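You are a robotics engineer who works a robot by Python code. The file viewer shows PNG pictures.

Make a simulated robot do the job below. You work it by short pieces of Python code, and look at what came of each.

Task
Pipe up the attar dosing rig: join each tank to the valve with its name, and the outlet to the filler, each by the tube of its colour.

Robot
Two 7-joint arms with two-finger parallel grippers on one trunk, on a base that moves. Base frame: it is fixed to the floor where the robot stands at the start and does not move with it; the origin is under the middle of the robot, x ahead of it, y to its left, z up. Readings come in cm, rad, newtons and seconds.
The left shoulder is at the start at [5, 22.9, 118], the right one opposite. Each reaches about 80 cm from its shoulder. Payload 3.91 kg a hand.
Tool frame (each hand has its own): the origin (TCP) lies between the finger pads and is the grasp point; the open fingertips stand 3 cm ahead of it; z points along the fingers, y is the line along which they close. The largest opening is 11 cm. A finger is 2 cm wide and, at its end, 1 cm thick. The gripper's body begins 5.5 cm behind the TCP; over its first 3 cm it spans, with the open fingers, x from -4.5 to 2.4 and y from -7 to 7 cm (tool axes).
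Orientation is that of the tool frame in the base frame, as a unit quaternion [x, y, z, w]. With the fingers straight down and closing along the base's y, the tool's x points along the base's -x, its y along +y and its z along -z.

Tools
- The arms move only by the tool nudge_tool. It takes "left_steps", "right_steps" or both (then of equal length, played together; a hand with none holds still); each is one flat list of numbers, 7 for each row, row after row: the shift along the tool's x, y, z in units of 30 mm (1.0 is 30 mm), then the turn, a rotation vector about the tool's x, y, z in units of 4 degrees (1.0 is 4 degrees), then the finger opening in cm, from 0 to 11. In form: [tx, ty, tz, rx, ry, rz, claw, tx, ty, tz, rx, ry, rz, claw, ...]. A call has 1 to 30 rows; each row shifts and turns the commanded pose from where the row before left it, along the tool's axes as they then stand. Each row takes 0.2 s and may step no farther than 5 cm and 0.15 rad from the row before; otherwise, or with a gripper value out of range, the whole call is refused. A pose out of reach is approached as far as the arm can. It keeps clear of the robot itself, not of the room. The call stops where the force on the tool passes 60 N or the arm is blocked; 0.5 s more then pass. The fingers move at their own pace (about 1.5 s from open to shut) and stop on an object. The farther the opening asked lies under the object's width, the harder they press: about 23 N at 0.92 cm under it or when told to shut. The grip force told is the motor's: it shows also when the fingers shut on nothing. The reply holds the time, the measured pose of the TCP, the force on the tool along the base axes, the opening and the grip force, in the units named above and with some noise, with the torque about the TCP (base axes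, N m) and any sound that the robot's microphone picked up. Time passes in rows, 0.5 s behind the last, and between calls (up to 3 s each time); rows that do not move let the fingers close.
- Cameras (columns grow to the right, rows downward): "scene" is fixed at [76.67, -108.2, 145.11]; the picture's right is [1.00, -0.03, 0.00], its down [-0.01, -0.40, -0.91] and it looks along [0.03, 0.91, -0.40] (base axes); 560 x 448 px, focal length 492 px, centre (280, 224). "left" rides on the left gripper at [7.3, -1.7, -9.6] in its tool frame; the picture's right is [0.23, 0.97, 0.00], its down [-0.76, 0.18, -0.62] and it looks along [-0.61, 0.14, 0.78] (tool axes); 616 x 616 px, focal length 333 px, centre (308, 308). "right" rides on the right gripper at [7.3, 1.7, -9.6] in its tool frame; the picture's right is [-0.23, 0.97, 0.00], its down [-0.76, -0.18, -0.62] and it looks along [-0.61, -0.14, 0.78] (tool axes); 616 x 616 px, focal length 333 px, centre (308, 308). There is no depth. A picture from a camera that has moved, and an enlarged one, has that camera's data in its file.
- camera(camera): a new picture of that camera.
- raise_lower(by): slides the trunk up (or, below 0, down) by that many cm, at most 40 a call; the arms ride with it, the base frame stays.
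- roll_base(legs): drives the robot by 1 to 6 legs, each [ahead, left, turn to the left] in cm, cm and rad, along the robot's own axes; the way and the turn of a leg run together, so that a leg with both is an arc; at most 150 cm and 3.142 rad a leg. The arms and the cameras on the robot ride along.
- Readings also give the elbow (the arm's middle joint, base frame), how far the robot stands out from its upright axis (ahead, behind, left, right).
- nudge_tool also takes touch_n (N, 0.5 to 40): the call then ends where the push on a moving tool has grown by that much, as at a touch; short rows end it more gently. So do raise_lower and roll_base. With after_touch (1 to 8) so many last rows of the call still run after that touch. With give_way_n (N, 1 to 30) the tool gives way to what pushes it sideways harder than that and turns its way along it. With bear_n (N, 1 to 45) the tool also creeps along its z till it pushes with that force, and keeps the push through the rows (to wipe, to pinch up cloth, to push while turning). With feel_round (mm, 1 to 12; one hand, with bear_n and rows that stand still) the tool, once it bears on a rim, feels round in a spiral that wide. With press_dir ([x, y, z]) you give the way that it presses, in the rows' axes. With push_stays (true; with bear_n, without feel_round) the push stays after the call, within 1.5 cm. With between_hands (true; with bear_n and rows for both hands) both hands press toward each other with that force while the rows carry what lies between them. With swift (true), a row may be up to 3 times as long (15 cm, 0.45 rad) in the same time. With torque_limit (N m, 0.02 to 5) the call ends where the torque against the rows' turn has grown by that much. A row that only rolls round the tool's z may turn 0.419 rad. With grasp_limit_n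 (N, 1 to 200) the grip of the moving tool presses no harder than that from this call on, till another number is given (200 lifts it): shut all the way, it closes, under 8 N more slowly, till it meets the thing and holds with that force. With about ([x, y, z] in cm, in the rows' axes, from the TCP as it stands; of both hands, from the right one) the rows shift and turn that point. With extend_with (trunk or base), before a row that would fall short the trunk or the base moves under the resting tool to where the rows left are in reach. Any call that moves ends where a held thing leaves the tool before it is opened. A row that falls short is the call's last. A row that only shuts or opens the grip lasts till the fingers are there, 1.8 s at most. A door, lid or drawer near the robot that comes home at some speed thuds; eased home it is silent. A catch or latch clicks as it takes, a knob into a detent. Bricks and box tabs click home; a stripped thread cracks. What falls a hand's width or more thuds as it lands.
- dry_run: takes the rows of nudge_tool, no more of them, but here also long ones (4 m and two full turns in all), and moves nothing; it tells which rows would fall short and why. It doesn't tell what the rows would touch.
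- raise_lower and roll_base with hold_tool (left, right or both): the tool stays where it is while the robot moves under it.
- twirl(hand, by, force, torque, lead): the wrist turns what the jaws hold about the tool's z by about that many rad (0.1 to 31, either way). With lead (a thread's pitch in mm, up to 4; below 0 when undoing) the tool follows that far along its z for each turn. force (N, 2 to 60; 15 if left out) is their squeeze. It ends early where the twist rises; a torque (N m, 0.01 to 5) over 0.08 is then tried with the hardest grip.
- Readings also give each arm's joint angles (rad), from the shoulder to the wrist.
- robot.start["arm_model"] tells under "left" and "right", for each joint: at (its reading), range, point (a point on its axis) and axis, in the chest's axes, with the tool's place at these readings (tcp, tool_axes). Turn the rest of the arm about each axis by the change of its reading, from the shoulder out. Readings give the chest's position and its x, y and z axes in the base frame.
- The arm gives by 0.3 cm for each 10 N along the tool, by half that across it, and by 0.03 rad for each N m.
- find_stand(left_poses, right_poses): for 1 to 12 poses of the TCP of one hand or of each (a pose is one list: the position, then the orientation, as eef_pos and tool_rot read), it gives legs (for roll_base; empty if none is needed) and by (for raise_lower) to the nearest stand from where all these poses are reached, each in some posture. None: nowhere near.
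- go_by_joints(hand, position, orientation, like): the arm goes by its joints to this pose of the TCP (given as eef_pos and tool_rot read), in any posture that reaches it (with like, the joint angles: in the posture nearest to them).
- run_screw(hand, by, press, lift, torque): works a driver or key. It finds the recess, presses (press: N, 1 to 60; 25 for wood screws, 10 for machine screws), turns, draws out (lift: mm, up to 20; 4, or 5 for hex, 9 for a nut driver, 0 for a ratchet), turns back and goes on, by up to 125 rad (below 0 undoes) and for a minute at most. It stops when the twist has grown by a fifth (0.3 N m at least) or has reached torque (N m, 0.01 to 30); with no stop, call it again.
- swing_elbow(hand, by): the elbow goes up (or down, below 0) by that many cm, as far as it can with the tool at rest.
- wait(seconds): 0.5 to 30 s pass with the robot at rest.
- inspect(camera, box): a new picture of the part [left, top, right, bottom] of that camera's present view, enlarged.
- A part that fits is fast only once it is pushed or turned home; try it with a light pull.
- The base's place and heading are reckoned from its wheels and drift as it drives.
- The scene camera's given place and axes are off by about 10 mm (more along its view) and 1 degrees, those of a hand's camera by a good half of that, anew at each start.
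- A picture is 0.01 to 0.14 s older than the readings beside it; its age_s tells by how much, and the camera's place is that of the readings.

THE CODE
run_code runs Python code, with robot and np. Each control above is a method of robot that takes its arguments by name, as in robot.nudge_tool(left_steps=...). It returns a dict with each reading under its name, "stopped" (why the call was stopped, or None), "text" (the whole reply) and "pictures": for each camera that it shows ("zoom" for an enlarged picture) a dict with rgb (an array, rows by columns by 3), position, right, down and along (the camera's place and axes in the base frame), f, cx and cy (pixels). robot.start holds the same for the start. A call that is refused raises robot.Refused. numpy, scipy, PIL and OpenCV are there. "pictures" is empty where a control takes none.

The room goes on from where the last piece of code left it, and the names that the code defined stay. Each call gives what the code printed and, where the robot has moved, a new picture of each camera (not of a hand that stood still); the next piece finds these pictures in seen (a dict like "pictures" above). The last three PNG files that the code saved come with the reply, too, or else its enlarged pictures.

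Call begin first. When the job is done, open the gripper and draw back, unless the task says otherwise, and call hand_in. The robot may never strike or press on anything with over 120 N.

Request:
begin()

```text
The code runs in /workdir/runs/start0.
clock: 0.0
left_eef_pos: [28.08, 6.37, 111.51]
left_tool_rot: [0.0, 1.0, -0.001, 0.001]
left_force: [0.9, 0.3, -0.1]
left_wrist_torque: [0.0, 0.02, 0.02]
left_gripper_width: 10.99
left_finger_force: 0.1
left_joint angles: [1.927, 0.504, -1.433, 2.206, -1.136, 1.627, -1.405]
left_elbow: [31.18, 36.45, 127.86]
right_eef_pos: [48.81, -22.66, 110.81]
right_tool_rot: [0.0, 1.0, -0.001, 0.0]
right_force: [0.0, -0.4, -0.2]
right_wrist_torque: [0.02, 0.0, -0.01]
right_gripper_width: 10.99
right_finger_force: 0.1
right_joint angles: [1.569, 0.74, -1.192, 1.599, -1.56, 1.948, -2.281]
right_elbow: [28.7, -42.44, 118.66]
trunk travel left (down, up): [-40.0, 10.3]
robot x, y, heading: [-0.15, -0.26, 0.004]
stands out: [53.6, 29.5, 42.1, 49.6]
chest position: [-0.04, 0.06, 118.08]
chest axes: [[1.0, 0.0, 0.0], [0.0, 1.0, 0.0], [0.0, 0.0, 1.0]]
at 0 s; pictures: scene, right, left
```

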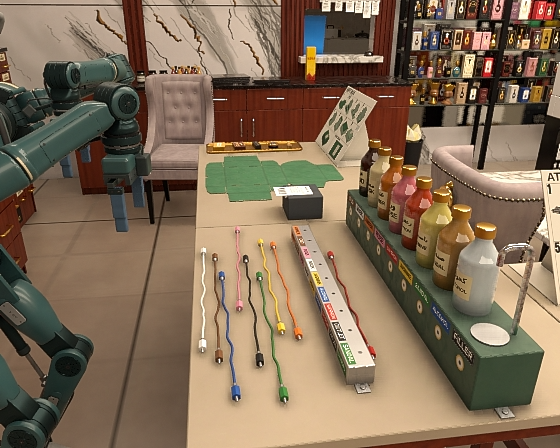

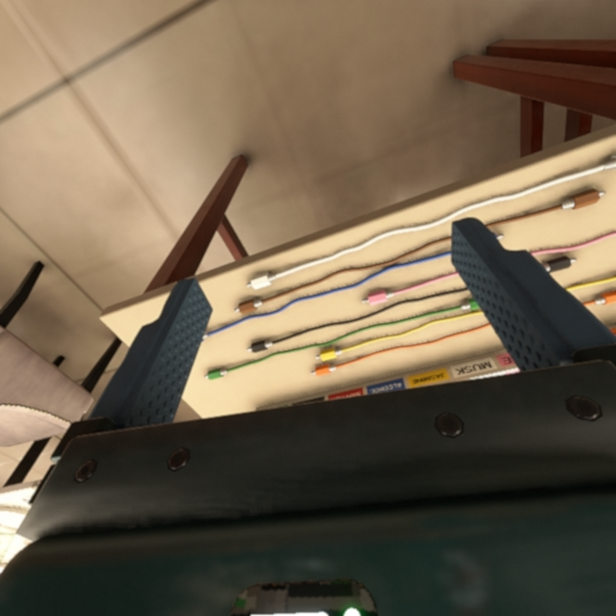

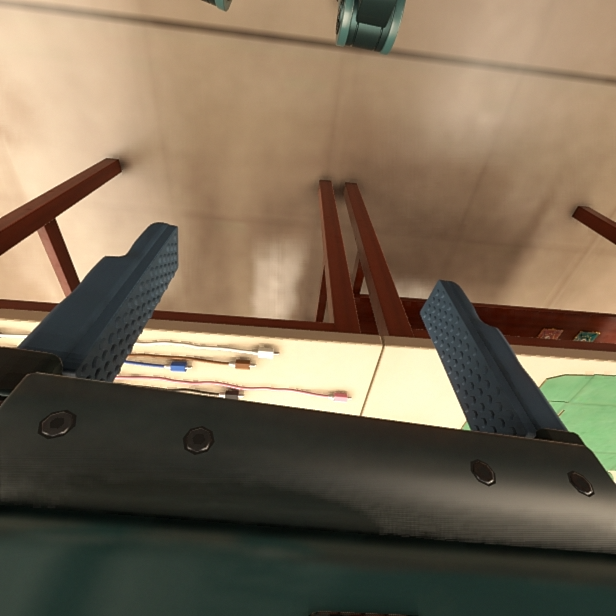

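```python
from PIL import Image
import numpy as np
print(robot.start.keys())
print(robot.start['arm_model'])
r=robot.inspect(camera='scene',box=[280,130,560,430])
Image.fromarray(r['pictures']['zoom']['rgb']).save('a.png')
print({k:v for k,v in r['pictures']['zoom'].items() if k!='rgb'}, r['pictures']['zoom']['rgb'].shape)
r=robot.inspect(camera='scene',box=[180,210,390,420])
Image.fromarray(r['pictures']['zoom']['rgb']).save('b.png')
r=robot.inspect(camera='scene',box=[440,150,560,330])
Image.fromarray(r['pictures']['zoom']['rgb']).save('c.png')
```

```text
dict_keys(['stopped', 'text', 'clock', 'left_eef_pos', 'left_tool_rot', 'left_force', 'left_wrist_torque', 'left_gripper_width', 'left_finger_force', 'left_joint angles', 'left_elbow', 'right_eef_pos', 'right_tool_rot', 'right_force', 'right_wrist_torque', 'right_gripper_width', 'right_finger_force', 'right_joint angles', 'right_elbow', 'trunk travel left (down, up)', 'robot x, y, heading', 'stands out', 'chest position', 'chest axes', 'pictures', 'arm_model'])
{'left': {'at': [1.92649, 0.50527, -1.43257, 2.2061, -1.13691, 1.62717, -1.40534], 'range': [[-1.15192, 2.96706], [-0.40143, 2.56563], [-2.56563, 2.56563], [0.03491, 2.51327], [-2.86234, 2.86234], [-2.00713, 2.00713], [-3.00197, 3.00197]], 'point': [[5.0, 16.46, 0.0], [5.0, 22.9, 0.0], [12.63, 27.4, 2.83], [31.23, 36.17, 10.04], [31.46, 26.47, 11.43], [28.12, 6.38, 12.6], [28.12, 6.37, 7.1]], 'axis': [[0.0, -1.0, 0.0], [-0.3483, 0.0, 0.9374], [-0.8203, -0.484, -0.3048], [0.4075, -0.1205, -0.9052], [0.1637, 0.9848, -0.0574], [0.9865, -0.1639, 0.0015], [-0.0013, 0.0012, 1.0]], 'slides': [False, False, False, False, False, False, False], 'tcp': [28.14, 6.35, -6.4], 'tool_axes': [[-1.0, -0.0007, -0.0013], [-0.0007, 1.0, -0.0012], [0.0013, -0.0012, -1.0]]}, 'right':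 {'at': [1.56975, 0.74002, -1.19276, 1.59872, -1.56067, 1.94814, -2.2808], 'range': [[-1.15192, 2.96706], [-0.40143, 2.56563], [-2.56563, 2.56563], [0.03491, 2.51327], [-2.86234, 2.86234], [-2.00713, 2.00713], [-3.00197, 3.00197]], 'point': [[5.0, -16.46, 0.0], [5.0, -22.9, 0.0], [11.87, -29.17, -0.01], [29.15, -42.43, 0.71], [36.48, -36.97, 4.27], [48.85, -22.59, 11.78], [48.85, -22.59, 6.28]], 'axis': [[0.0, -1.0, 0.0], [-0.0011, 0.0, -1.0], [0.7385, -0.6743, -0.0008], [-0.2478, -0.2725, 0.9297], [0.6062, 0.7049, 0.3682], [-0.7581, 0.6521, -0.0001], [-0.0001, -0.0003, -1.0]], 'slides': [False, False, False, False, False, False, False], 'tcp': [48.84, -22.6, -7.22], 'tool_axes': [[-1.0, 0.0003, 0.0001], [0.0003, 1.0, -0.0003], [-0.0001, -0.0003, -1.0]]}}
{'position': array([  76.67, -108.2 ,  145.11]), 'right': array([ 0.9996, -0.0298,  0.    ]), 'down': array([-0.012 , -0.4045, -0.9145]), 'along': array([ 0.0272,  0.9141, -0.4046]), 'f': 734.2, 'cx': 141.9, 'cy': 140.4, 'age_s': 0.078} (448, 560, 3)
at 0 s; pictures: a.png, b.png, c.png
```

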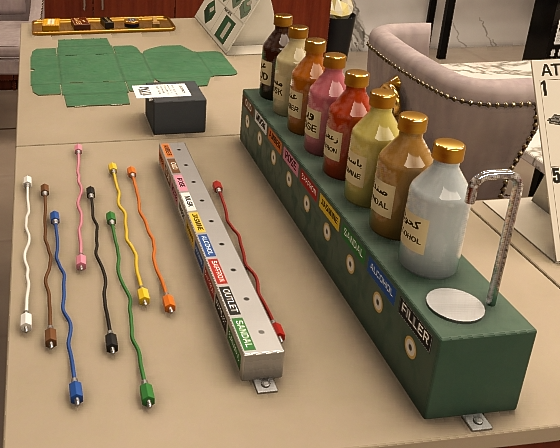

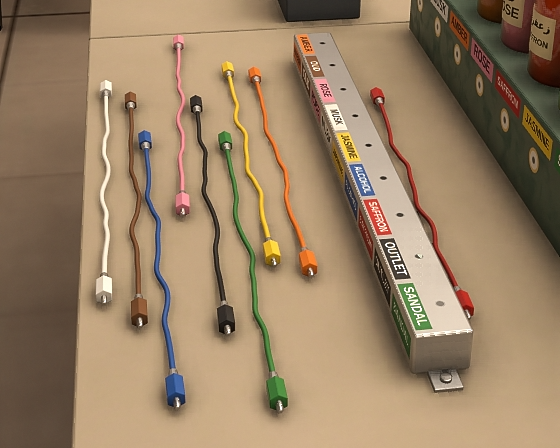

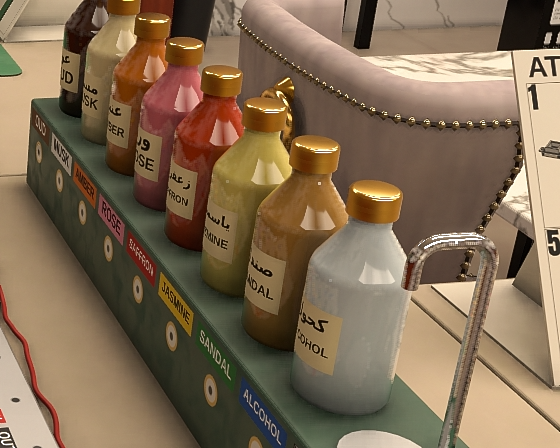

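```python
from scipy.spatial.transform import Rotation as Rot
import cv2, time
def ray(p,u,v):
    d=np.array(p['along'])+np.array(p['right'])*(u-p['cx'])/p['f']+np.array(p['down'])*(v-p['cy'])/p['f']
    return np.array(p['position'],float), d/np.linalg.norm(d)
def onz(p,u,v,z):
    o,d=ray(p,u,v); return o+d*(z-o[2])/d[2]
def onplane(p,u,v,p0,n):
    o,d=ray(p,u,v); return o+d*np.dot(np.array(p0)-o,n)/np.dot(d,n)
def tri(obs):
    A=np.zeros((3,3));b=np.zeros(3)
    for p,u,v in obs:
        o,d=ray(p,u,v);M=np.eye(3)-np.outer(d,d);A+=M;b+=M@o
    X=np.linalg.solve(A,b)
    res=[]
    for p,u,v in obs:
        o,d=ray(p,u,v);res.append(np.linalg.norm(np.cross(X-o,d)))
    return X,np.round(res,2)
def proj(p,X):
    d=np.array(X)-np.array(p['position']);z=d@p['along']
    return np.array([p['cx']+p['f']*(d@p['right'])/z,p['cy']+p['f']*(d@p['down'])/z])
S=robot.start['pictures']
print(S.keys())
print(tri([(S['scene'],203,346),(S['right'],261,281)]))
print(tri([(S['scene'],283,394),(S['right'],213,375)]))
print(tri([(S['scene'],238,229),(S['left'],340,396)]))
print(tri([(S['scene'],204,251),(S['left'],266,351)]))
for k in S: print(k,{a:b for a,b in S[k].items() if a!='rgb'})
```

```text
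dict_keys(['scene', 'right', 'left'])
(array([ 63.64693006, -31.63160918,  85.52202775]), array([0.72, 0.72]))
(array([ 78.71683365, -44.75589923,  85.60917042]), array([0.46, 0.46]))
(array([67.89899731, 21.91382914, 85.22108065]), array([0.91, 0.91]))
(array([59.44888769,  7.40190729, 85.51929537]), array([1.07, 1.07]))
scene {'position': array([  76.67, -108.2 ,  145.11]), 'right': array([ 0.9996, -0.0298,  0.    ]), 'down': array([-0.012 , -0.4045, -0.9145]), 'along': array([ 0.0272,  0.9141, -0.4046]), 'f': 491.6, 'cx': 280.0, 'cy': 224.0, 'age_s': 0.078}
right {'position': array([ 41.56, -20.77, 120.3 ]), 'right': array([ 0.2278,  0.9737, -0.0014]), 'down': array([ 0.7629, -0.1775,  0.6217]), 'along': array([ 0.6051, -0.1426, -0.7833]), 'f': 333.4, 'cx': 308.0, 'cy': 308.0, 'age_s': 0.025}
left {'position': array([ 20.67,   4.71, 121.18]), 'right': array([-2.283e-01,  9.736e-01,  4.000e-04]), 'down': array([0.7606, 0.1781, 0.6243]), 'along': array([ 0.6077,  0.1428, -0.7812]), 'f': 333.4, 'cx': 308.0, 'cy': 308.0, 'age_s': 0.028}
at 0 s; pictures: none, as the robot has not moved
```

```python
sc=S['scene']
for n,(u,v,z) in dict(edge0=(187,447,84.8),edge1=(196,226,84.8),railnearL=(345,383,84.8),railnearR=(375,382,84.8),railtopnear=(358,366,89),railfar=(300,225,89),rackFL=(470,409,84.8),rackFR=(531,403,84.8),rackfar=(347,222,84.8),box=(303,219,84.8),card=(556,310,84.8),red0=(331,253,85.5),red1=(372,352,85.5)).items():
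    print(n,onz(sc,u,v,z).round(1))
X=onz(sc,470,409,84.8)
print('rack top',onplane(sc,476,358,X,[0,1,0]))
print('rail top',onplane(sc,346,366,onz(sc,345,383,84.8),[0,1,0]))
print('ports',[onplane(sc,u,v,X,[1,0,0]).round(1) for u,v in [(460,360),(438,330),(420,305),(404,283),(391,265),(379,249),(369,235),(360,223),(352,213)]])
print('bottle top',onplane(sc,486,226,X+[6,0,0],[1,0,0]))
```

```text
edge0 [ 64.4 -54.   84.8]
edge1 [55.5 27.3 84.8]
railnearL [ 90.1 -41.1  84.8]
railnearR [ 95.4 -41.   84.8]
railtopnear [ 92.  -41.7  89. ]
railfar [86.  17.7 89. ]
rackFL [109.6 -47.8  84.8]
rackFR [120.3 -46.7  84.8]
rackfar [101.3  29.   84.8]
box [88.  31.7 84.8]
card [139.3 -19.9  84.8]
red0 [93.6  7.1 85.5]
red1 [ 96.3 -33.7  85.5]
rack top [108.91142381 -47.76003534  95.20838046]
rail top [ 90.03111575 -41.0915186   88.53424191]
ports [array([109.6, -41.3,  89.5]), array([109.6, -30.4,  87.8]), array([109.6, -19. ,  86.1]), array([109.6,  -6.5,  84.1]), array([109.6,   6.1,  82.2]), array([109.6,  20.1,  79.9]), array([109.6,  34.4,  77.8]), array([109.6,  49.7,  75.2]), array([109.6,  65.9,  72.3])]
bottle top [115.61592871 -29.61657452 109.45622027]
at 0 s; pictures: none, as the robot has not moved
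```

```python
ST={'r':robot.start}
def upd(r):
    ST['r']=r; return r
def pose(h):
    r=ST['r']; return np.array(r[h+'_eef_pos'],float), Rot.from_quat(r[h+'_tool_rot'])
GR={'left':11.0,'right':11.0}
def mkrows(p0,R0,p1,R1,g,step=3.0,astep=0.12,n=None):
    dp=np.array(p1)-p0; rv=(R0.inv()*R1).as_rotvec()
    if n is None: n=max(1,int(np.ceil(max(np.linalg.norm(dp)/step,np.linalg.norm(rv)/astep))))
    rows=[]
    for i in range(n):
        Ri=R0*Rot.from_rotvec(rv*i/n)
        t=Ri.inv().apply(dp/n)/3.0
        rows.append(list(t)+list(np.degrees(rv/n)/4)+[g])
    return rows
def flat(rows): return [float(x) for r in rows for x in r]
def brief(r,hs=('left','right')):
    s='t=%.1f stopped=%s'%(r['clock'],r['stopped'])
    for h in hs:
        s+='\n  %s p=%s q=%s F=%s T=%s w=%s gf=%s j=%s'%(h,r[h+'_eef_pos'],r[h+'_tool_rot'],r[h+'_force'],r[h+'_wrist_torque'],r[h+'_gripper_width'],r[h+'_finger_force'],np.round(r[h+'_joint angles'],2).tolist())
    print(s)
def move(h,p1,R1=None,g=None,step=3.0,astep=0.12,verbose=True,**kw):
    p0,R0=pose(h)
    if R1 is None: R1=R0
    if p1 is None: p1=p0
    if g is None: g=GR[h]
    GR[h]=g
    rows=mkrows(p0,R0,p1,R1,g,step,astep)
    for i in range(0,len(rows),30):
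        r=upd(robot.nudge_tool(**{h+'_steps':flat(rows[i:i+30])},**kw))
        if r['stopped']: break
    if verbose or r['stopped']: brief(r,(h,))
    return r
def toolR(yaw=0.,pitch=0.,roll=0.):
    # fingers down, tool x=-base x ; pitch>0 tilts fingers toward +x(ahead); yaw about base z; roll about tool z (deg)
    return Rot.from_euler('z',yaw,degrees=True)*Rot.from_euler('y',-pitch,degrees=True)*Rot.from_quat([0,1,0,0])*Rot.from_euler('z',roll,degrees=True)
def save(p,name,scale=1):
    im=Image.fromarray(p['rgb'] if isinstance(p,dict) else p)
    if scale!=1: im=im.resize((int(im.width*scale),int(im.height*scale)),Image.LANCZOS)
    im.save(name)
def zoom(cam,box,name=None):
    r=robot.inspect(camera=cam,box=[int(b) for b in box]); p=r['pictures']['zoom']
    if name: save(p,name)
    return p
def cam(c):
    return robot.camera(camera=c)['pictures'][c]
print(toolR(0,40).as_matrix().round(2))
r=move('right',[62,-24,122],toolR(0,45))
print(r['text'])
```

```text
[[-0.77  0.    0.64]
 [ 0.    1.    0.  ]
 [-0.64  0.   -0.77]]
t=1.9 stopped=None
  right p=[62.12, -24.04, 121.98] q=[0.001, 0.924, 0.003, 0.383] F=[0.1, -0.5, -0.1] T=[0.04, 0.01, 0.03] w=10.99 gf=0.1 j=[1.74, 0.74, -1.26, 1.52, -2.0, 1.42, -2.4]
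clock: 1.9
left_eef_pos: [28.08, 6.36, 111.52]
left_tool_rot: [0.0, 1.0, -0.001, 0.001]
left_force: [-0.7, -0.3, -0.3]
left_wrist_torque: [0.01, -0.01, 0.02]
left_gripper_width: 10.99
left_finger_force: 0.1
left_joint angles: [1.923, 0.506, -1.436, 2.21, -1.143, 1.623, -1.403]
left_elbow: [31.22, 36.35, 128.12]
right_eef_pos: [62.12, -24.04, 121.98]
right_tool_rot: [0.001, 0.924, 0.003, 0.383]
right_force: [0.1, -0.5, -0.1]
right_wrist_torque: [0.04, 0.01, 0.03]
right_gripper_width: 10.99
right_finger_force: 0.1
right_joint angles: [1.742, 0.745, -1.265, 1.518, -2.002, 1.419, -2.403]
right_elbow: [28.54, -42.35, 122.92]
right joints allow a turn about the tool's z of: [5.934, -0.524]
trunk travel left (down, up): [-40.0, 10.3]
robot x, y, heading: [-0.15, -0.26, 0.004]
stands out: [65.0, 29.5, 42.1, 49.6]
chest position: [0.07, -0.06, 118.22]
chest axes: [[1.0, 0.0, 0.0], [0.0, 1.0, 0.0002], [0.0, -0.0002, 1.0]]
at 2 s; pictures: scene, right
```

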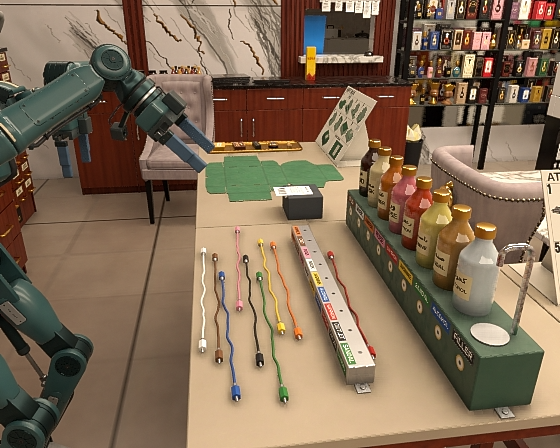

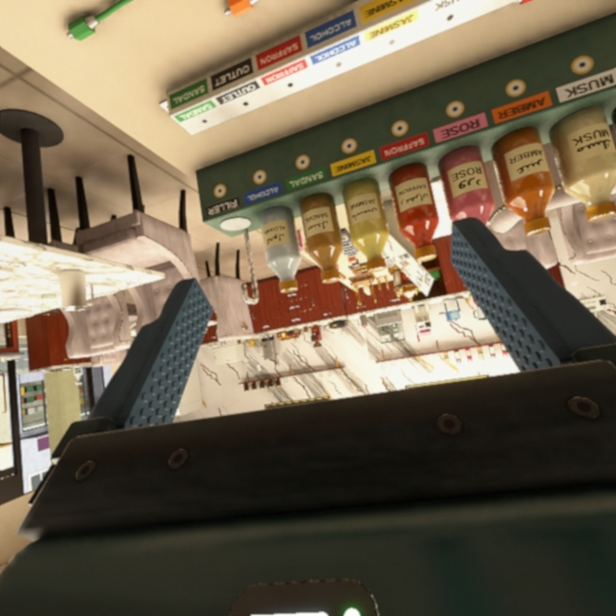

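```python
def zr(c,box,name):
    p=zoom(c,box); Image.fromarray(p['rgb']).rotate(180).save(name); return p
zr('right',[330,190,450,310],'a.png')
zr('right',[190,100,380,290],'b.png')
zoom('scene',[480,160,560,320],'c.png')
```

```text
at 2 s; pictures: a.png, b.png, c.png
```

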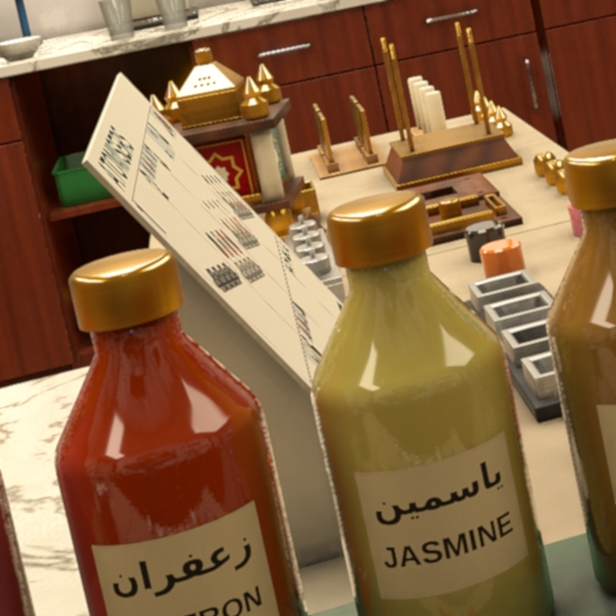

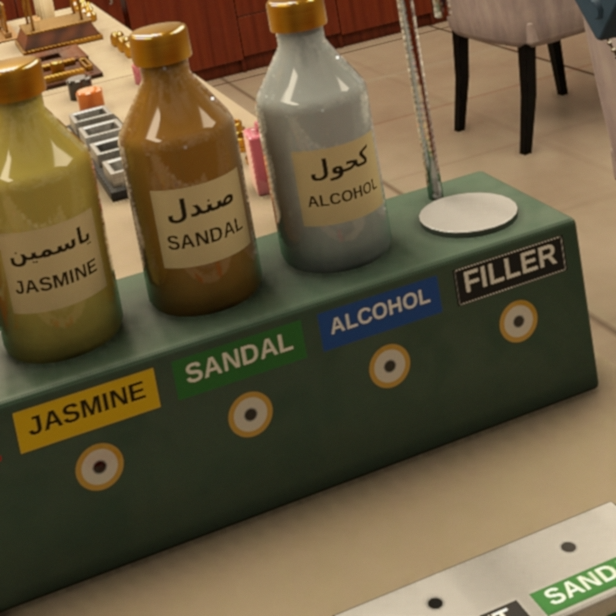

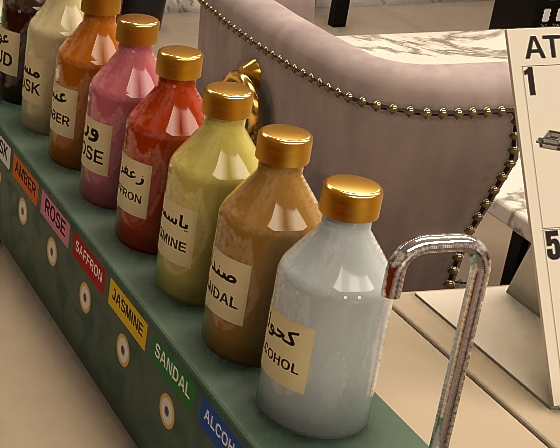

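```python
zoom('scene',[260,170,340,234],'a.png')
zoom('scene',[215,345,305,417],'b.png')
zoom('scene',[320,320,400,400],'c.png')
```

```text
at 2 s; pictures: a.png, b.png, c.png
```

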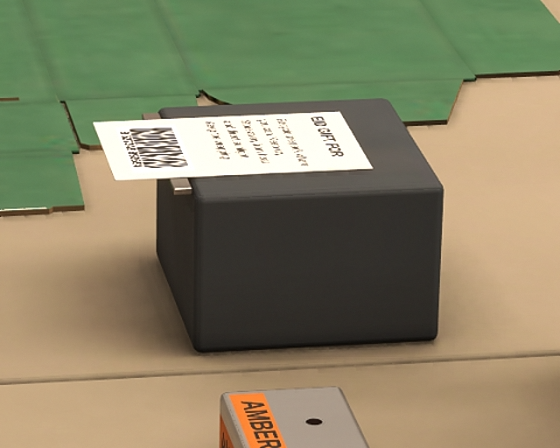

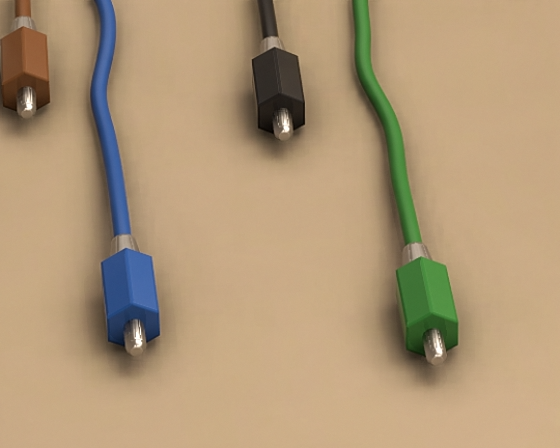

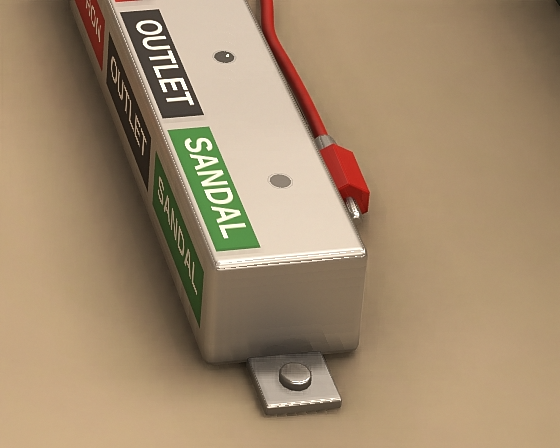

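```python
r=move('left',[40,10,112],toolR(0,-30))
print(r['stands out'])
r=move('right',[50,-24,115],toolR(0,0))
print(r['stands out'])
```

```text
t=3.4 stopped=None
  left p=[40.05, 9.97, 111.93] q=[0.001, 0.965, 0.0, -0.261] F=[-1.1, -0.1, -0.1] T=[-0.01, 0.02, 0.03] w=10.99 gf=0.0 j=[1.84, 0.45, -1.62, 1.49, -0.86, 1.91, -2.0]
[65.0, 29.5, 40.9, 49.5]
t=5.2 stopped=None
  right p=[49.73, -23.99, 115.0] q=[0.003, 1.0, -0.003, 0.0] F=[-0.5, 0.4, -0.4] T=[0.01, -0.01, 0.01] w=10.99 gf=0.2 j=[1.83, 0.75, -1.45, 1.49, -1.4, 1.89, -2.36]
[55.1, 29.5, 41.0, 49.1]
at 5 s; pictures: scene, right, left
```

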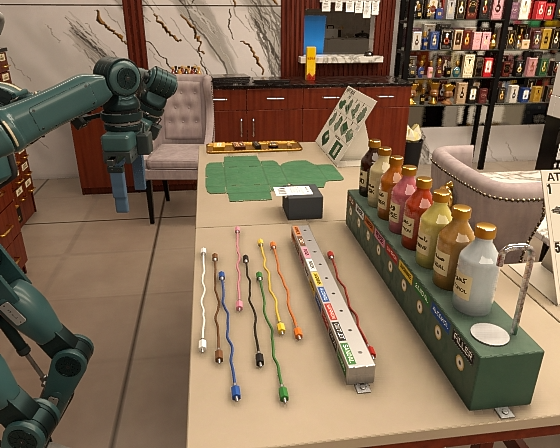

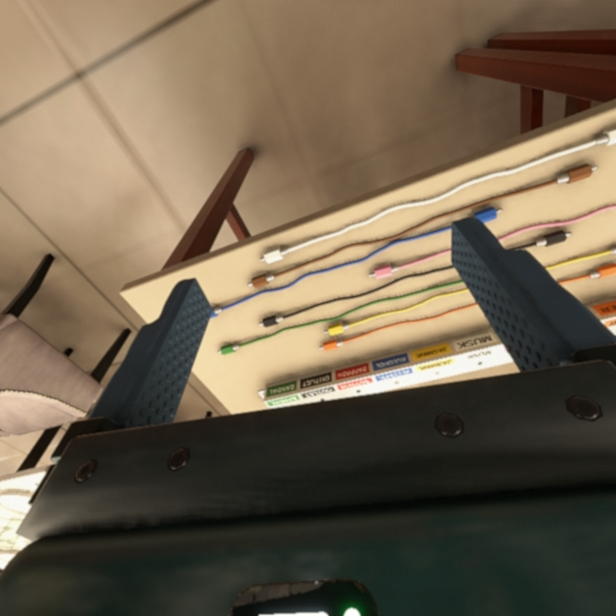

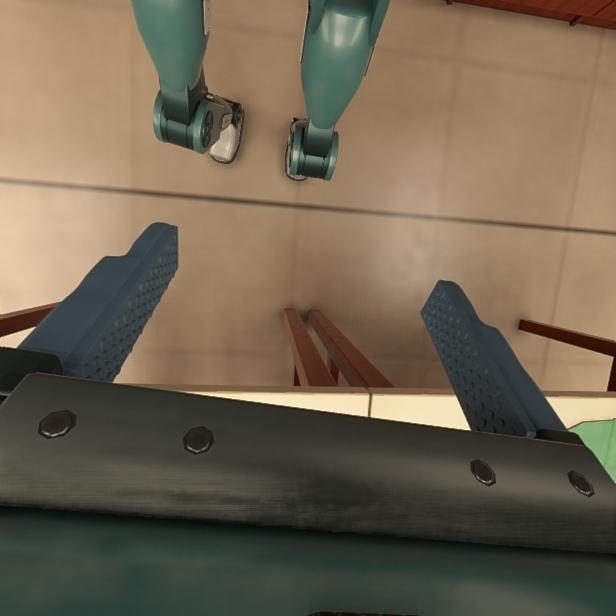

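```python
L=seen['left'];sc=seen['scene']
print('knee R',tri([(sc,72,355),(L,158,118)]))
print('knee R front',tri([(sc,93,355),(L,180,148)]))
print('table legs',onz(L,290,312,0),onz(seen['right'],247,152,0),onz(seen['right'],458,64,0))
zoom('scene',[0,200,200,448],'a.png')
r=move('left',[32,5,92],toolR(0,25))
```

```text
knee R (array([ 25.497511  , -10.38863125,  68.35064761]), array([3.48, 3.48]))
knee R front (array([28.73401358, -7.45516158, 65.71849385]), array([3.94, 3.94]))
table legs [58.03677414 19.84262717  0.        ] [ 66.58240552 -50.35052654   0.        ] [57.84519905 20.0914904   0.        ]
t=7.4 stopped=None
  left p=[31.97, 5.02, 92.14] q=[-0.002, 0.976, 0.001, 0.217] F=[0.2, 1.1, -0.8] T=[0.01, 0.02, 0.0] w=10.99 gf=0.0 j=[1.7, 0.31, -2.02, 2.34, -2.17, 1.42, -0.99]
at 7 s; pictures: scene, left, a.png
```

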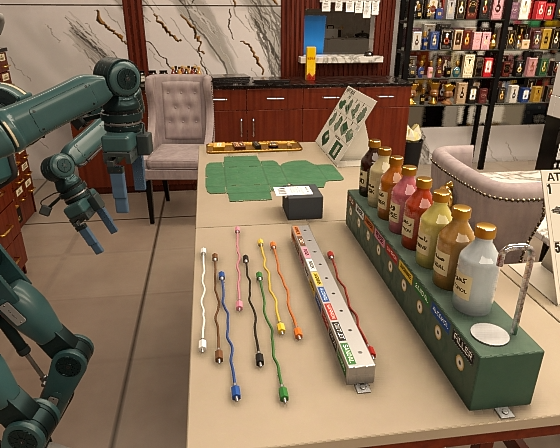

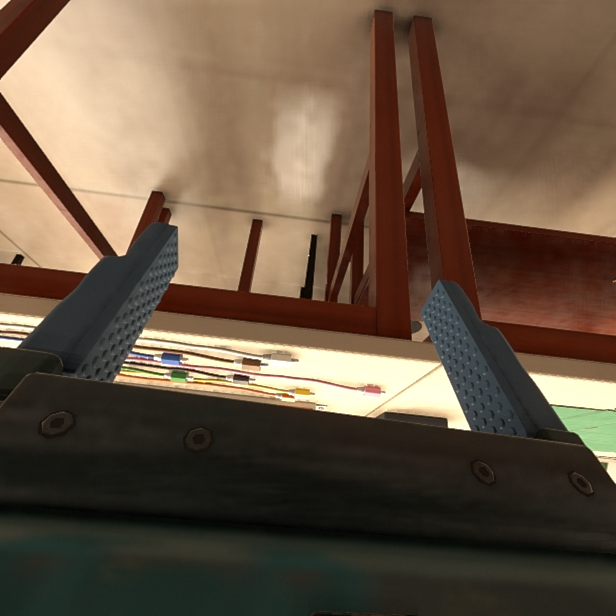

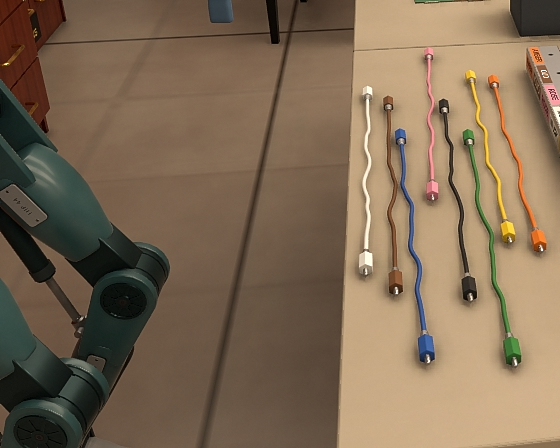

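```python
r=move('left',[40,20,116],toolR(0,0))
r=upd(robot.roll_base(legs=[[0,-19,0],[0,0,0.105],[32,0,0]]))
print(r['text'])
```

```text
t=9.9 stopped=None
  left p=[40.15, 20.04, 116.0] q=[0.003, 1.0, -0.003, 0.002] F=[0.6, -0.1, 0.2] T=[0.01, 0.04, 0.02] w=10.99 gf=0.0 j=[2.12, 0.85, -1.69, 1.88, -1.14, 1.73, -2.09]
clock: 14.5
left_eef_pos: [69.92, 8.47, 116.06]
left_tool_rot: [-0.05, 0.999, -0.001, -0.002]
left_force: [0.0, -0.8, 0.5]
left_wrist_torque: [0.01, -0.03, -0.02]
left_gripper_width: 10.99
left_finger_force: 0.0
left_joint angles: [2.115, 0.843, -1.691, 1.874, -1.131, 1.737, -2.098]
left_elbow: [51.37, 31.36, 129.23]
right_eef_pos: [83.97, -34.16, 115.05]
right_tool_rot: [-0.051, 0.999, -0.002, 0.001]
right_force: [0.4, -0.9, 0.1]
right_wrist_torque: [0.0, -0.01, -0.02]
right_gripper_width: 10.99
right_finger_force: 0.1
right_joint angles: [1.831, 0.747, -1.447, 1.489, -1.401, 1.887, -2.358]
right_elbow: [64.5, -55.19, 124.55]
trunk travel left (down, up): [-40.0, 10.3]
robot x, y, heading: [32.32, -15.34, 0.107]
stands out: [54.6, 29.5, 51.1, 49.1]
chest position: [31.93, -15.51, 118.08]
chest axes: [[0.9944, 0.1059, 0.0008], [-0.1059, 0.9944, 0.0], [-0.0008, 0.0, 1.0]]
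at 15 s; pictures: scene, right, left
```

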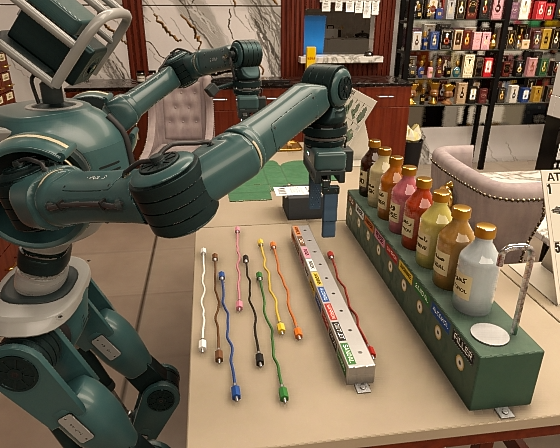

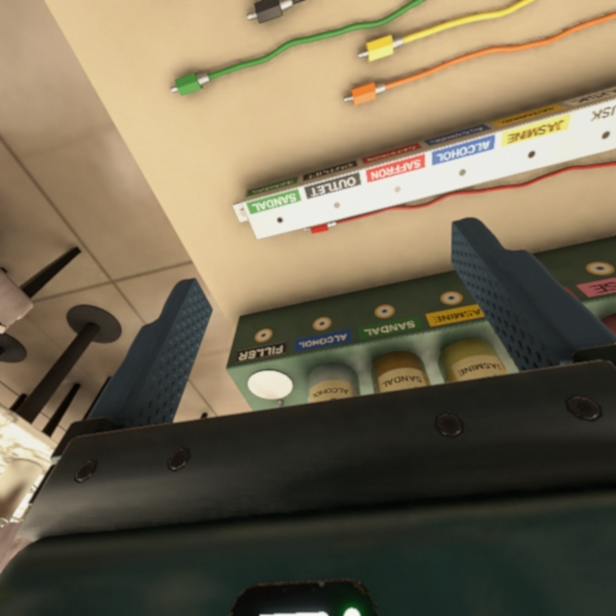

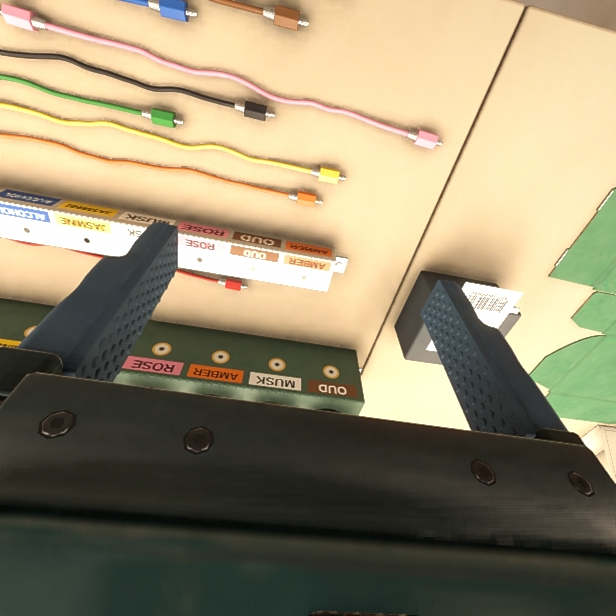

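```python
from scipy.optimize import least_squares
AM=robot.start['arm_model']
def fk(h,q,full=False):
    m=AM[h];R=np.eye(3);t=np.zeros(3);pts=[]
    for i in range(7):
        p=np.array(m['point'][i]);a=np.array(m['axis'][i]);a=a/np.linalg.norm(a)
        pts.append(R@p+t)
        Ri=Rot.from_rotvec(a*(q[i]-m['at'][i])).as_matrix()
        t=t+R@(p-Ri@p);R=R@Ri
    P=R@np.array(m['tcp'])+t;RR=R@np.array(m['tool_axes']).T
    r=ST['r'];C=np.array(r['chest axes']).T;c=np.array(r['chest position'])
    if full: return C@P+c,C@RR,[C@p+c for p in pts]
    return C@P+c,C@RR
for h in ('left','right'):
    P,RR=fk(h,ST['r'][h+'_joint angles']);print(P,ST['r'][h+'_eef_pos'],(Rot.from_matrix(RR).inv()*pose(h)[1]).as_rotvec())
def ik(h,p,R,q0=None,w=0.02):
    rg=np.array(AM[h]['range']);mid=rg.mean(1);half=(rg[:,1]-rg[:,0])/2
    if q0 is None:q0=np.array(ST['r'][h+'_joint angles'])
    q0=np.clip(q0,rg[:,0]+.02,rg[:,1]-.02)
    def f(q):
        P,RR=fk(h,q)
        return np.r_[(P-p),30*(Rot.from_matrix(RR).inv()*R).as_rotvec(),w*10*((q-mid)/half)**3]
    s=least_squares(f,q0,bounds=(rg[:,0]+.01,rg[:,1]-.01))
    return s.x,np.linalg.norm(s.fun[:6])
Rr=seen['right'];Ll=seen['left']
Vs={'right':[Rr],'left':[Ll]}
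print([onz(Rr,u,v,88.6).round(1) for u,v in [(280,220),(337,205),(398,189),(463,173),(532,155),(606,135)]])
print([onz(Ll,u,v,88.6).round(1) for u,v in [(27,230),(87,240),(199,259),(252,268),(303,277)]])
print([onz(Rr,u,v,89.5).round(1) for u,v in [(264,336),(323,324),(385,312),(451,298),(599,268)]])
print([onz(Ll,u,v,89.5).round(1) for u,v in [(161,349),(221,357),(277,365),(331,372)]])
zr('right',[230,150,410,330],'a.png')
zr('left',[170,200,350,380],'b.png')
```

```text
[ 69.82291884   8.71530045 116.1380543 ] [69.92, 8.47, 116.06] [-0.00215962 -0.00194226  0.00269157]
[ 83.98385619 -34.07879867 115.10181788] [83.97, -34.16, 115.05] [-0.00129641 -0.00140615  0.00071357]
[array([ 92.1, -38.6,  88.6]), array([ 91.1, -32. ,  88.6]), array([ 90.2, -25.4,  88.6]), array([ 89.3, -18.7,  88.6]), array([ 88.4, -12.1,  88.6]), array([87.4, -5.5, 88.6])]
[array([ 90.2, -20.1,  88.6]), array([ 89.3, -13.3,  88.6]), array([87.5, -0. , 88.6]), array([86.6,  6.7, 88.6]), array([85.8, 13.4, 88.6])]
[array([108.9, -44. ,  89.5]), array([107.7, -35.2,  89.5]), array([106.5, -26.6,  89.5]), array([105.2, -18.1,  89.5]), array([102.7,  -0.8,  89.5])]
[array([104.7,  -3.3,  89.5]), array([103.5,   5.7,  89.5]), array([102.4,  14.5,  89.5]), array([101.2,  23.3,  89.5])]
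at 15 s; pictures: a.png, b.png
```

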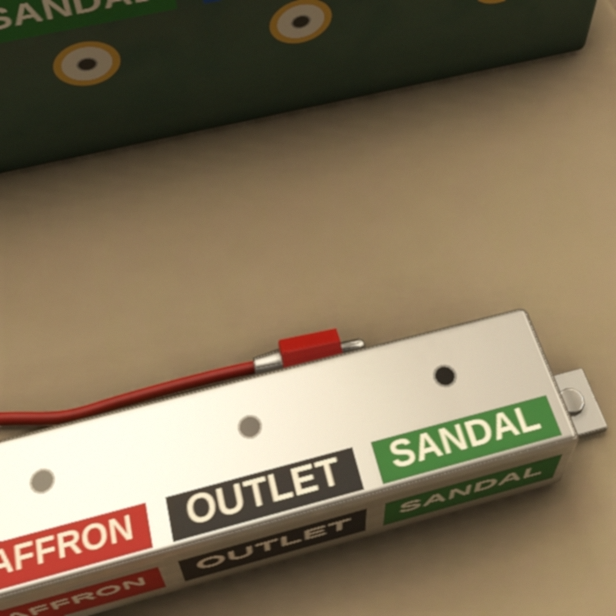

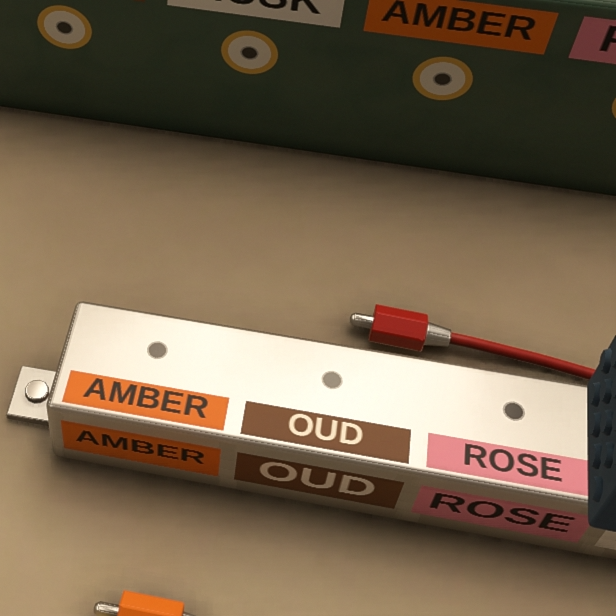

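```python
PSI=0.138
def TR(): return Rot.from_euler('z',PSI)
def tb(p): return TR().apply(np.array(p,float))      # table->base
def bt(p): return TR().inv().apply(np.array(p,float))
def tR(yaw=0,pitch=0,roll=0): return toolR(yaw+np.degrees(PSI),pitch,roll)
print(bt([92.1,-38.6,88.6]),bt([87.4,-5.5,88.6]),bt([108.9,-44,89.5]),bt([102.7,-.8,89.5]),bt(ST['r']['chest position']))
VIEWS=[]
def snap(h):
    r=upd(robot.wait(seconds=0.5)) 
    p=cam(h);p=dict(p);p['h']=h;p['tp'],p['tR']=pose(h)
    return p
VIEWS.append(snap('right'));VIEWS.append(snap('left'))
for P,Rv in [([80,-40,115],(0,20,60)),([85,-36,114],(0,10,120)),([88,-36,113],(0,45,180))]:
    move('right',tb(P),tR(*Rv));VIEWS.append(snap('right'))
im=np.hstack([v['rgb'] for v in VIEWS[-3:]]);save(im,'a.png')
```

```text
[ 85.91450585 -50.90253122  88.6       ] [ 85.81250387 -17.47066625  88.6       ] [101.81195297 -58.56224237  89.5       ] [101.61359163 -14.92005346  89.5       ] [ 29.49285184 -19.7549156  118.08      ]
t=17.8 stopped=None
  right p=[84.67, -28.61, 115.18] q=[0.433, 0.885, 0.098, 0.142] F=[0.2, -0.2, 0.0] T=[0.0, -0.04, 0.04] w=10.99 gf=0.0 j=[1.92, 0.75, -1.54, 1.74, -1.56, 1.59, -1.14]
t=20.6 stopped=None
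  right p=[89.07, -23.91, 114.05] q=[0.826, 0.557, 0.077, 0.04] F=[-0.1, 0.7, 0.2] T=[-0.01, 0.0, -0.02] w=10.99 gf=0.0 j=[1.87, 0.48, -1.56, 1.33, -1.48, 1.66, -0.23]
t=23.7 stopped=None
  right p=[92.06, -23.78, 112.98] q=[0.922, 0.062, 0.382, -0.028] F=[-0.9, 0.3, 1.1] T=[0.03, -0.03, 0.01] w=10.99 gf=0.0 j=[1.77, 0.67, -1.57, 1.76, -2.09, 1.29, 1.14]
at 24 s; pictures: scene, right, a.png
```

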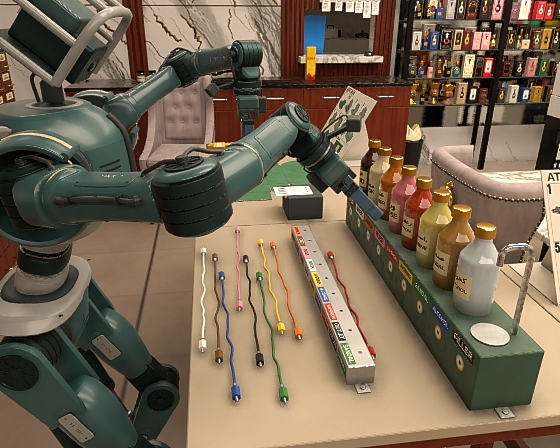

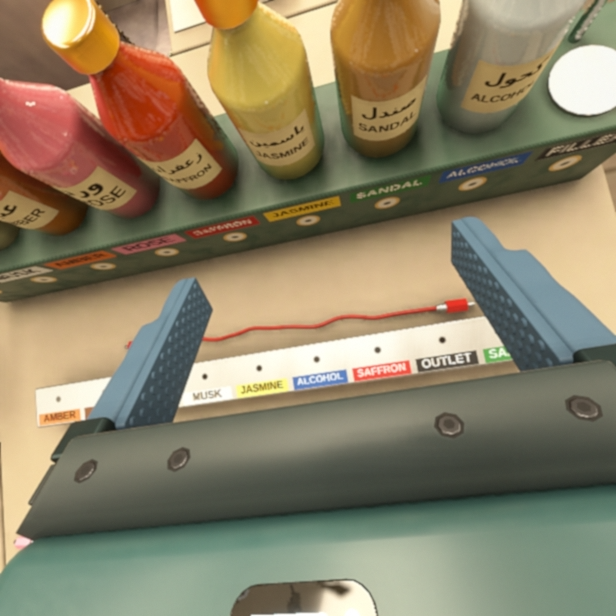

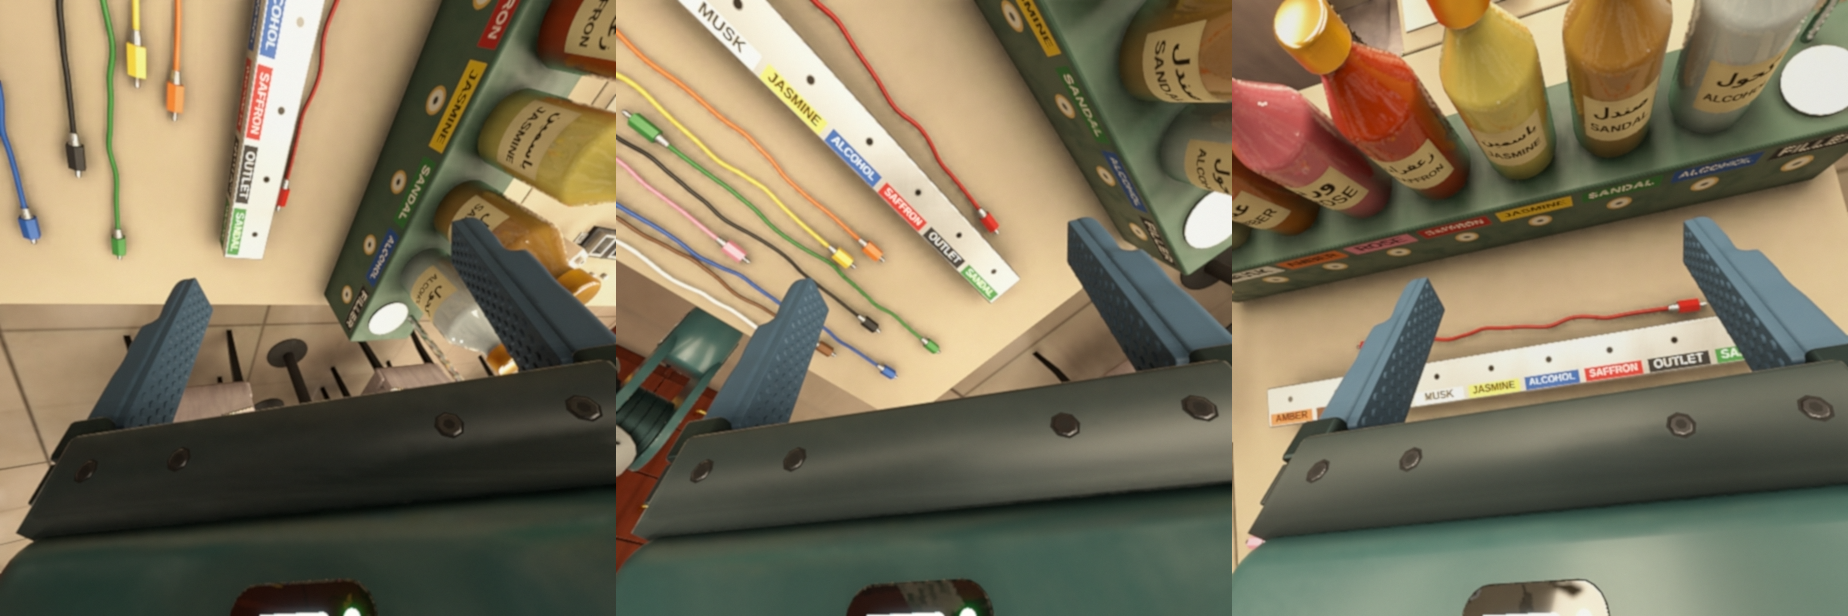

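```python
for P,Rv in [([84,-30,106],(0,70,180)),([86,-42,102],(20,60,180))]:
    move('right',tb(P),tR(*Rv));VIEWS.append(snap('right'))
move('right',tb([74,-52,112]),tR(0,45,180));VIEWS.append(snap('right'))
for P,Rv in [([78,0,114],(0,20,60)),([82,-6,114],(0,10,120)),([88,-6,112],(0,45,180)),([84,-12,106],(0,70,180)),([86,2,102],(-20,60,180))]:
    move('left',tb(P),tR(*Rv));VIEWS.append(snap('left'))
im=np.vstack([np.hstack([v['rgb'] for v in VIEWS[-8:-4]]),np.hstack([v['rgb'] for v in VIEWS[-4:]])]);save(im,'a.png',0.8)
```

```text
t=25.5 stopped=None
  right p=[87.42, -17.89, 106.05] q=[0.817, 0.054, 0.573, -0.041] F=[0.2, -0.7, 0.0] T=[0.02, -0.05, 0.04] w=10.99 gf=0.1 j=[1.66, 0.55, -1.87, 2.04, -2.87, 1.37, 1.78]
t=27.4 stopped=None
  right p=[90.85, -29.71, 101.92] q=[0.839, 0.207, 0.488, -0.12] F=[0.1, 0.3, -0.3] T=[-0.01, -0.01, -0.03] w=10.99 gf=0.1 j=[1.74, 1.01, -2.01, 1.96, -2.67, 0.55, 1.3]
t=29.6 stopped=None
  right p=[80.54, -41.38, 112.0] q=[0.922, 0.067, 0.382, -0.027] F=[-0.4, -0.4, 0.0] T=[-0.02, 0.05, -0.02] w=10.99 gf=0.1 j=[2.19, 1.38, -1.95, 2.28, -1.95, 1.17, 0.94]
t=32.3 stopped=None
  left p=[76.3, 10.44, 114.14] q=[0.381, 0.911, 0.088, 0.129] F=[-0.2, 0.0, 0.1] T=[0.0, 0.02, 0.0] w=10.99 gf=0.1 j=[1.81, 0.86, -1.4, 1.9, -1.6, 1.71, -3.01]
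t=33.1 stopped=None
  left p=[76.31, 10.48, 114.11] q=[0.381, 0.912, 0.086, 0.128] F=[-1.3, 0.9, -0.1] T=[0.0, 0.0, 0.01] w=10.99 gf=0.0 j=[1.81, 0.86, -1.4, 1.9, -1.59, 1.71, -3.01]
t=33.9 stopped=None
  left p=[76.31, 10.49, 114.11] q=[0.381, 0.912, 0.086, 0.128] F=[0.6, -0.7, -0.3] T=[0.03, -0.01, 0.03] w=10.99 gf=0.1 j=[1.81, 0.86, -1.4, 1.9, -1.59, 1.71, -3.01]
t=34.9 stopped=None
  left p=[76.31, 10.47, 114.14] q=[0.381, 0.912, 0.086, 0.128] F=[0.5, -0.2, 0.9] T=[0.01, 0.0, 0.03] w=10.99 gf=0.0 j=[1.86, 0.87, -1.46, 1.9, -1.57, 1.69, -3.01]
t=35.9 stopped=None
  left p=[76.38, 10.35, 114.03] q=[0.381, 0.911, 0.09, 0.128] F=[-0.3, -0.2, -0.1] T=[0.03, 0.04, 0.02] w=10.99 gf=0.1 j=[1.89, 0.87, -1.5, 1.9, -1.56, 1.67, -3.01]
at 36 s; pictures: scene, right, left, a.png
```

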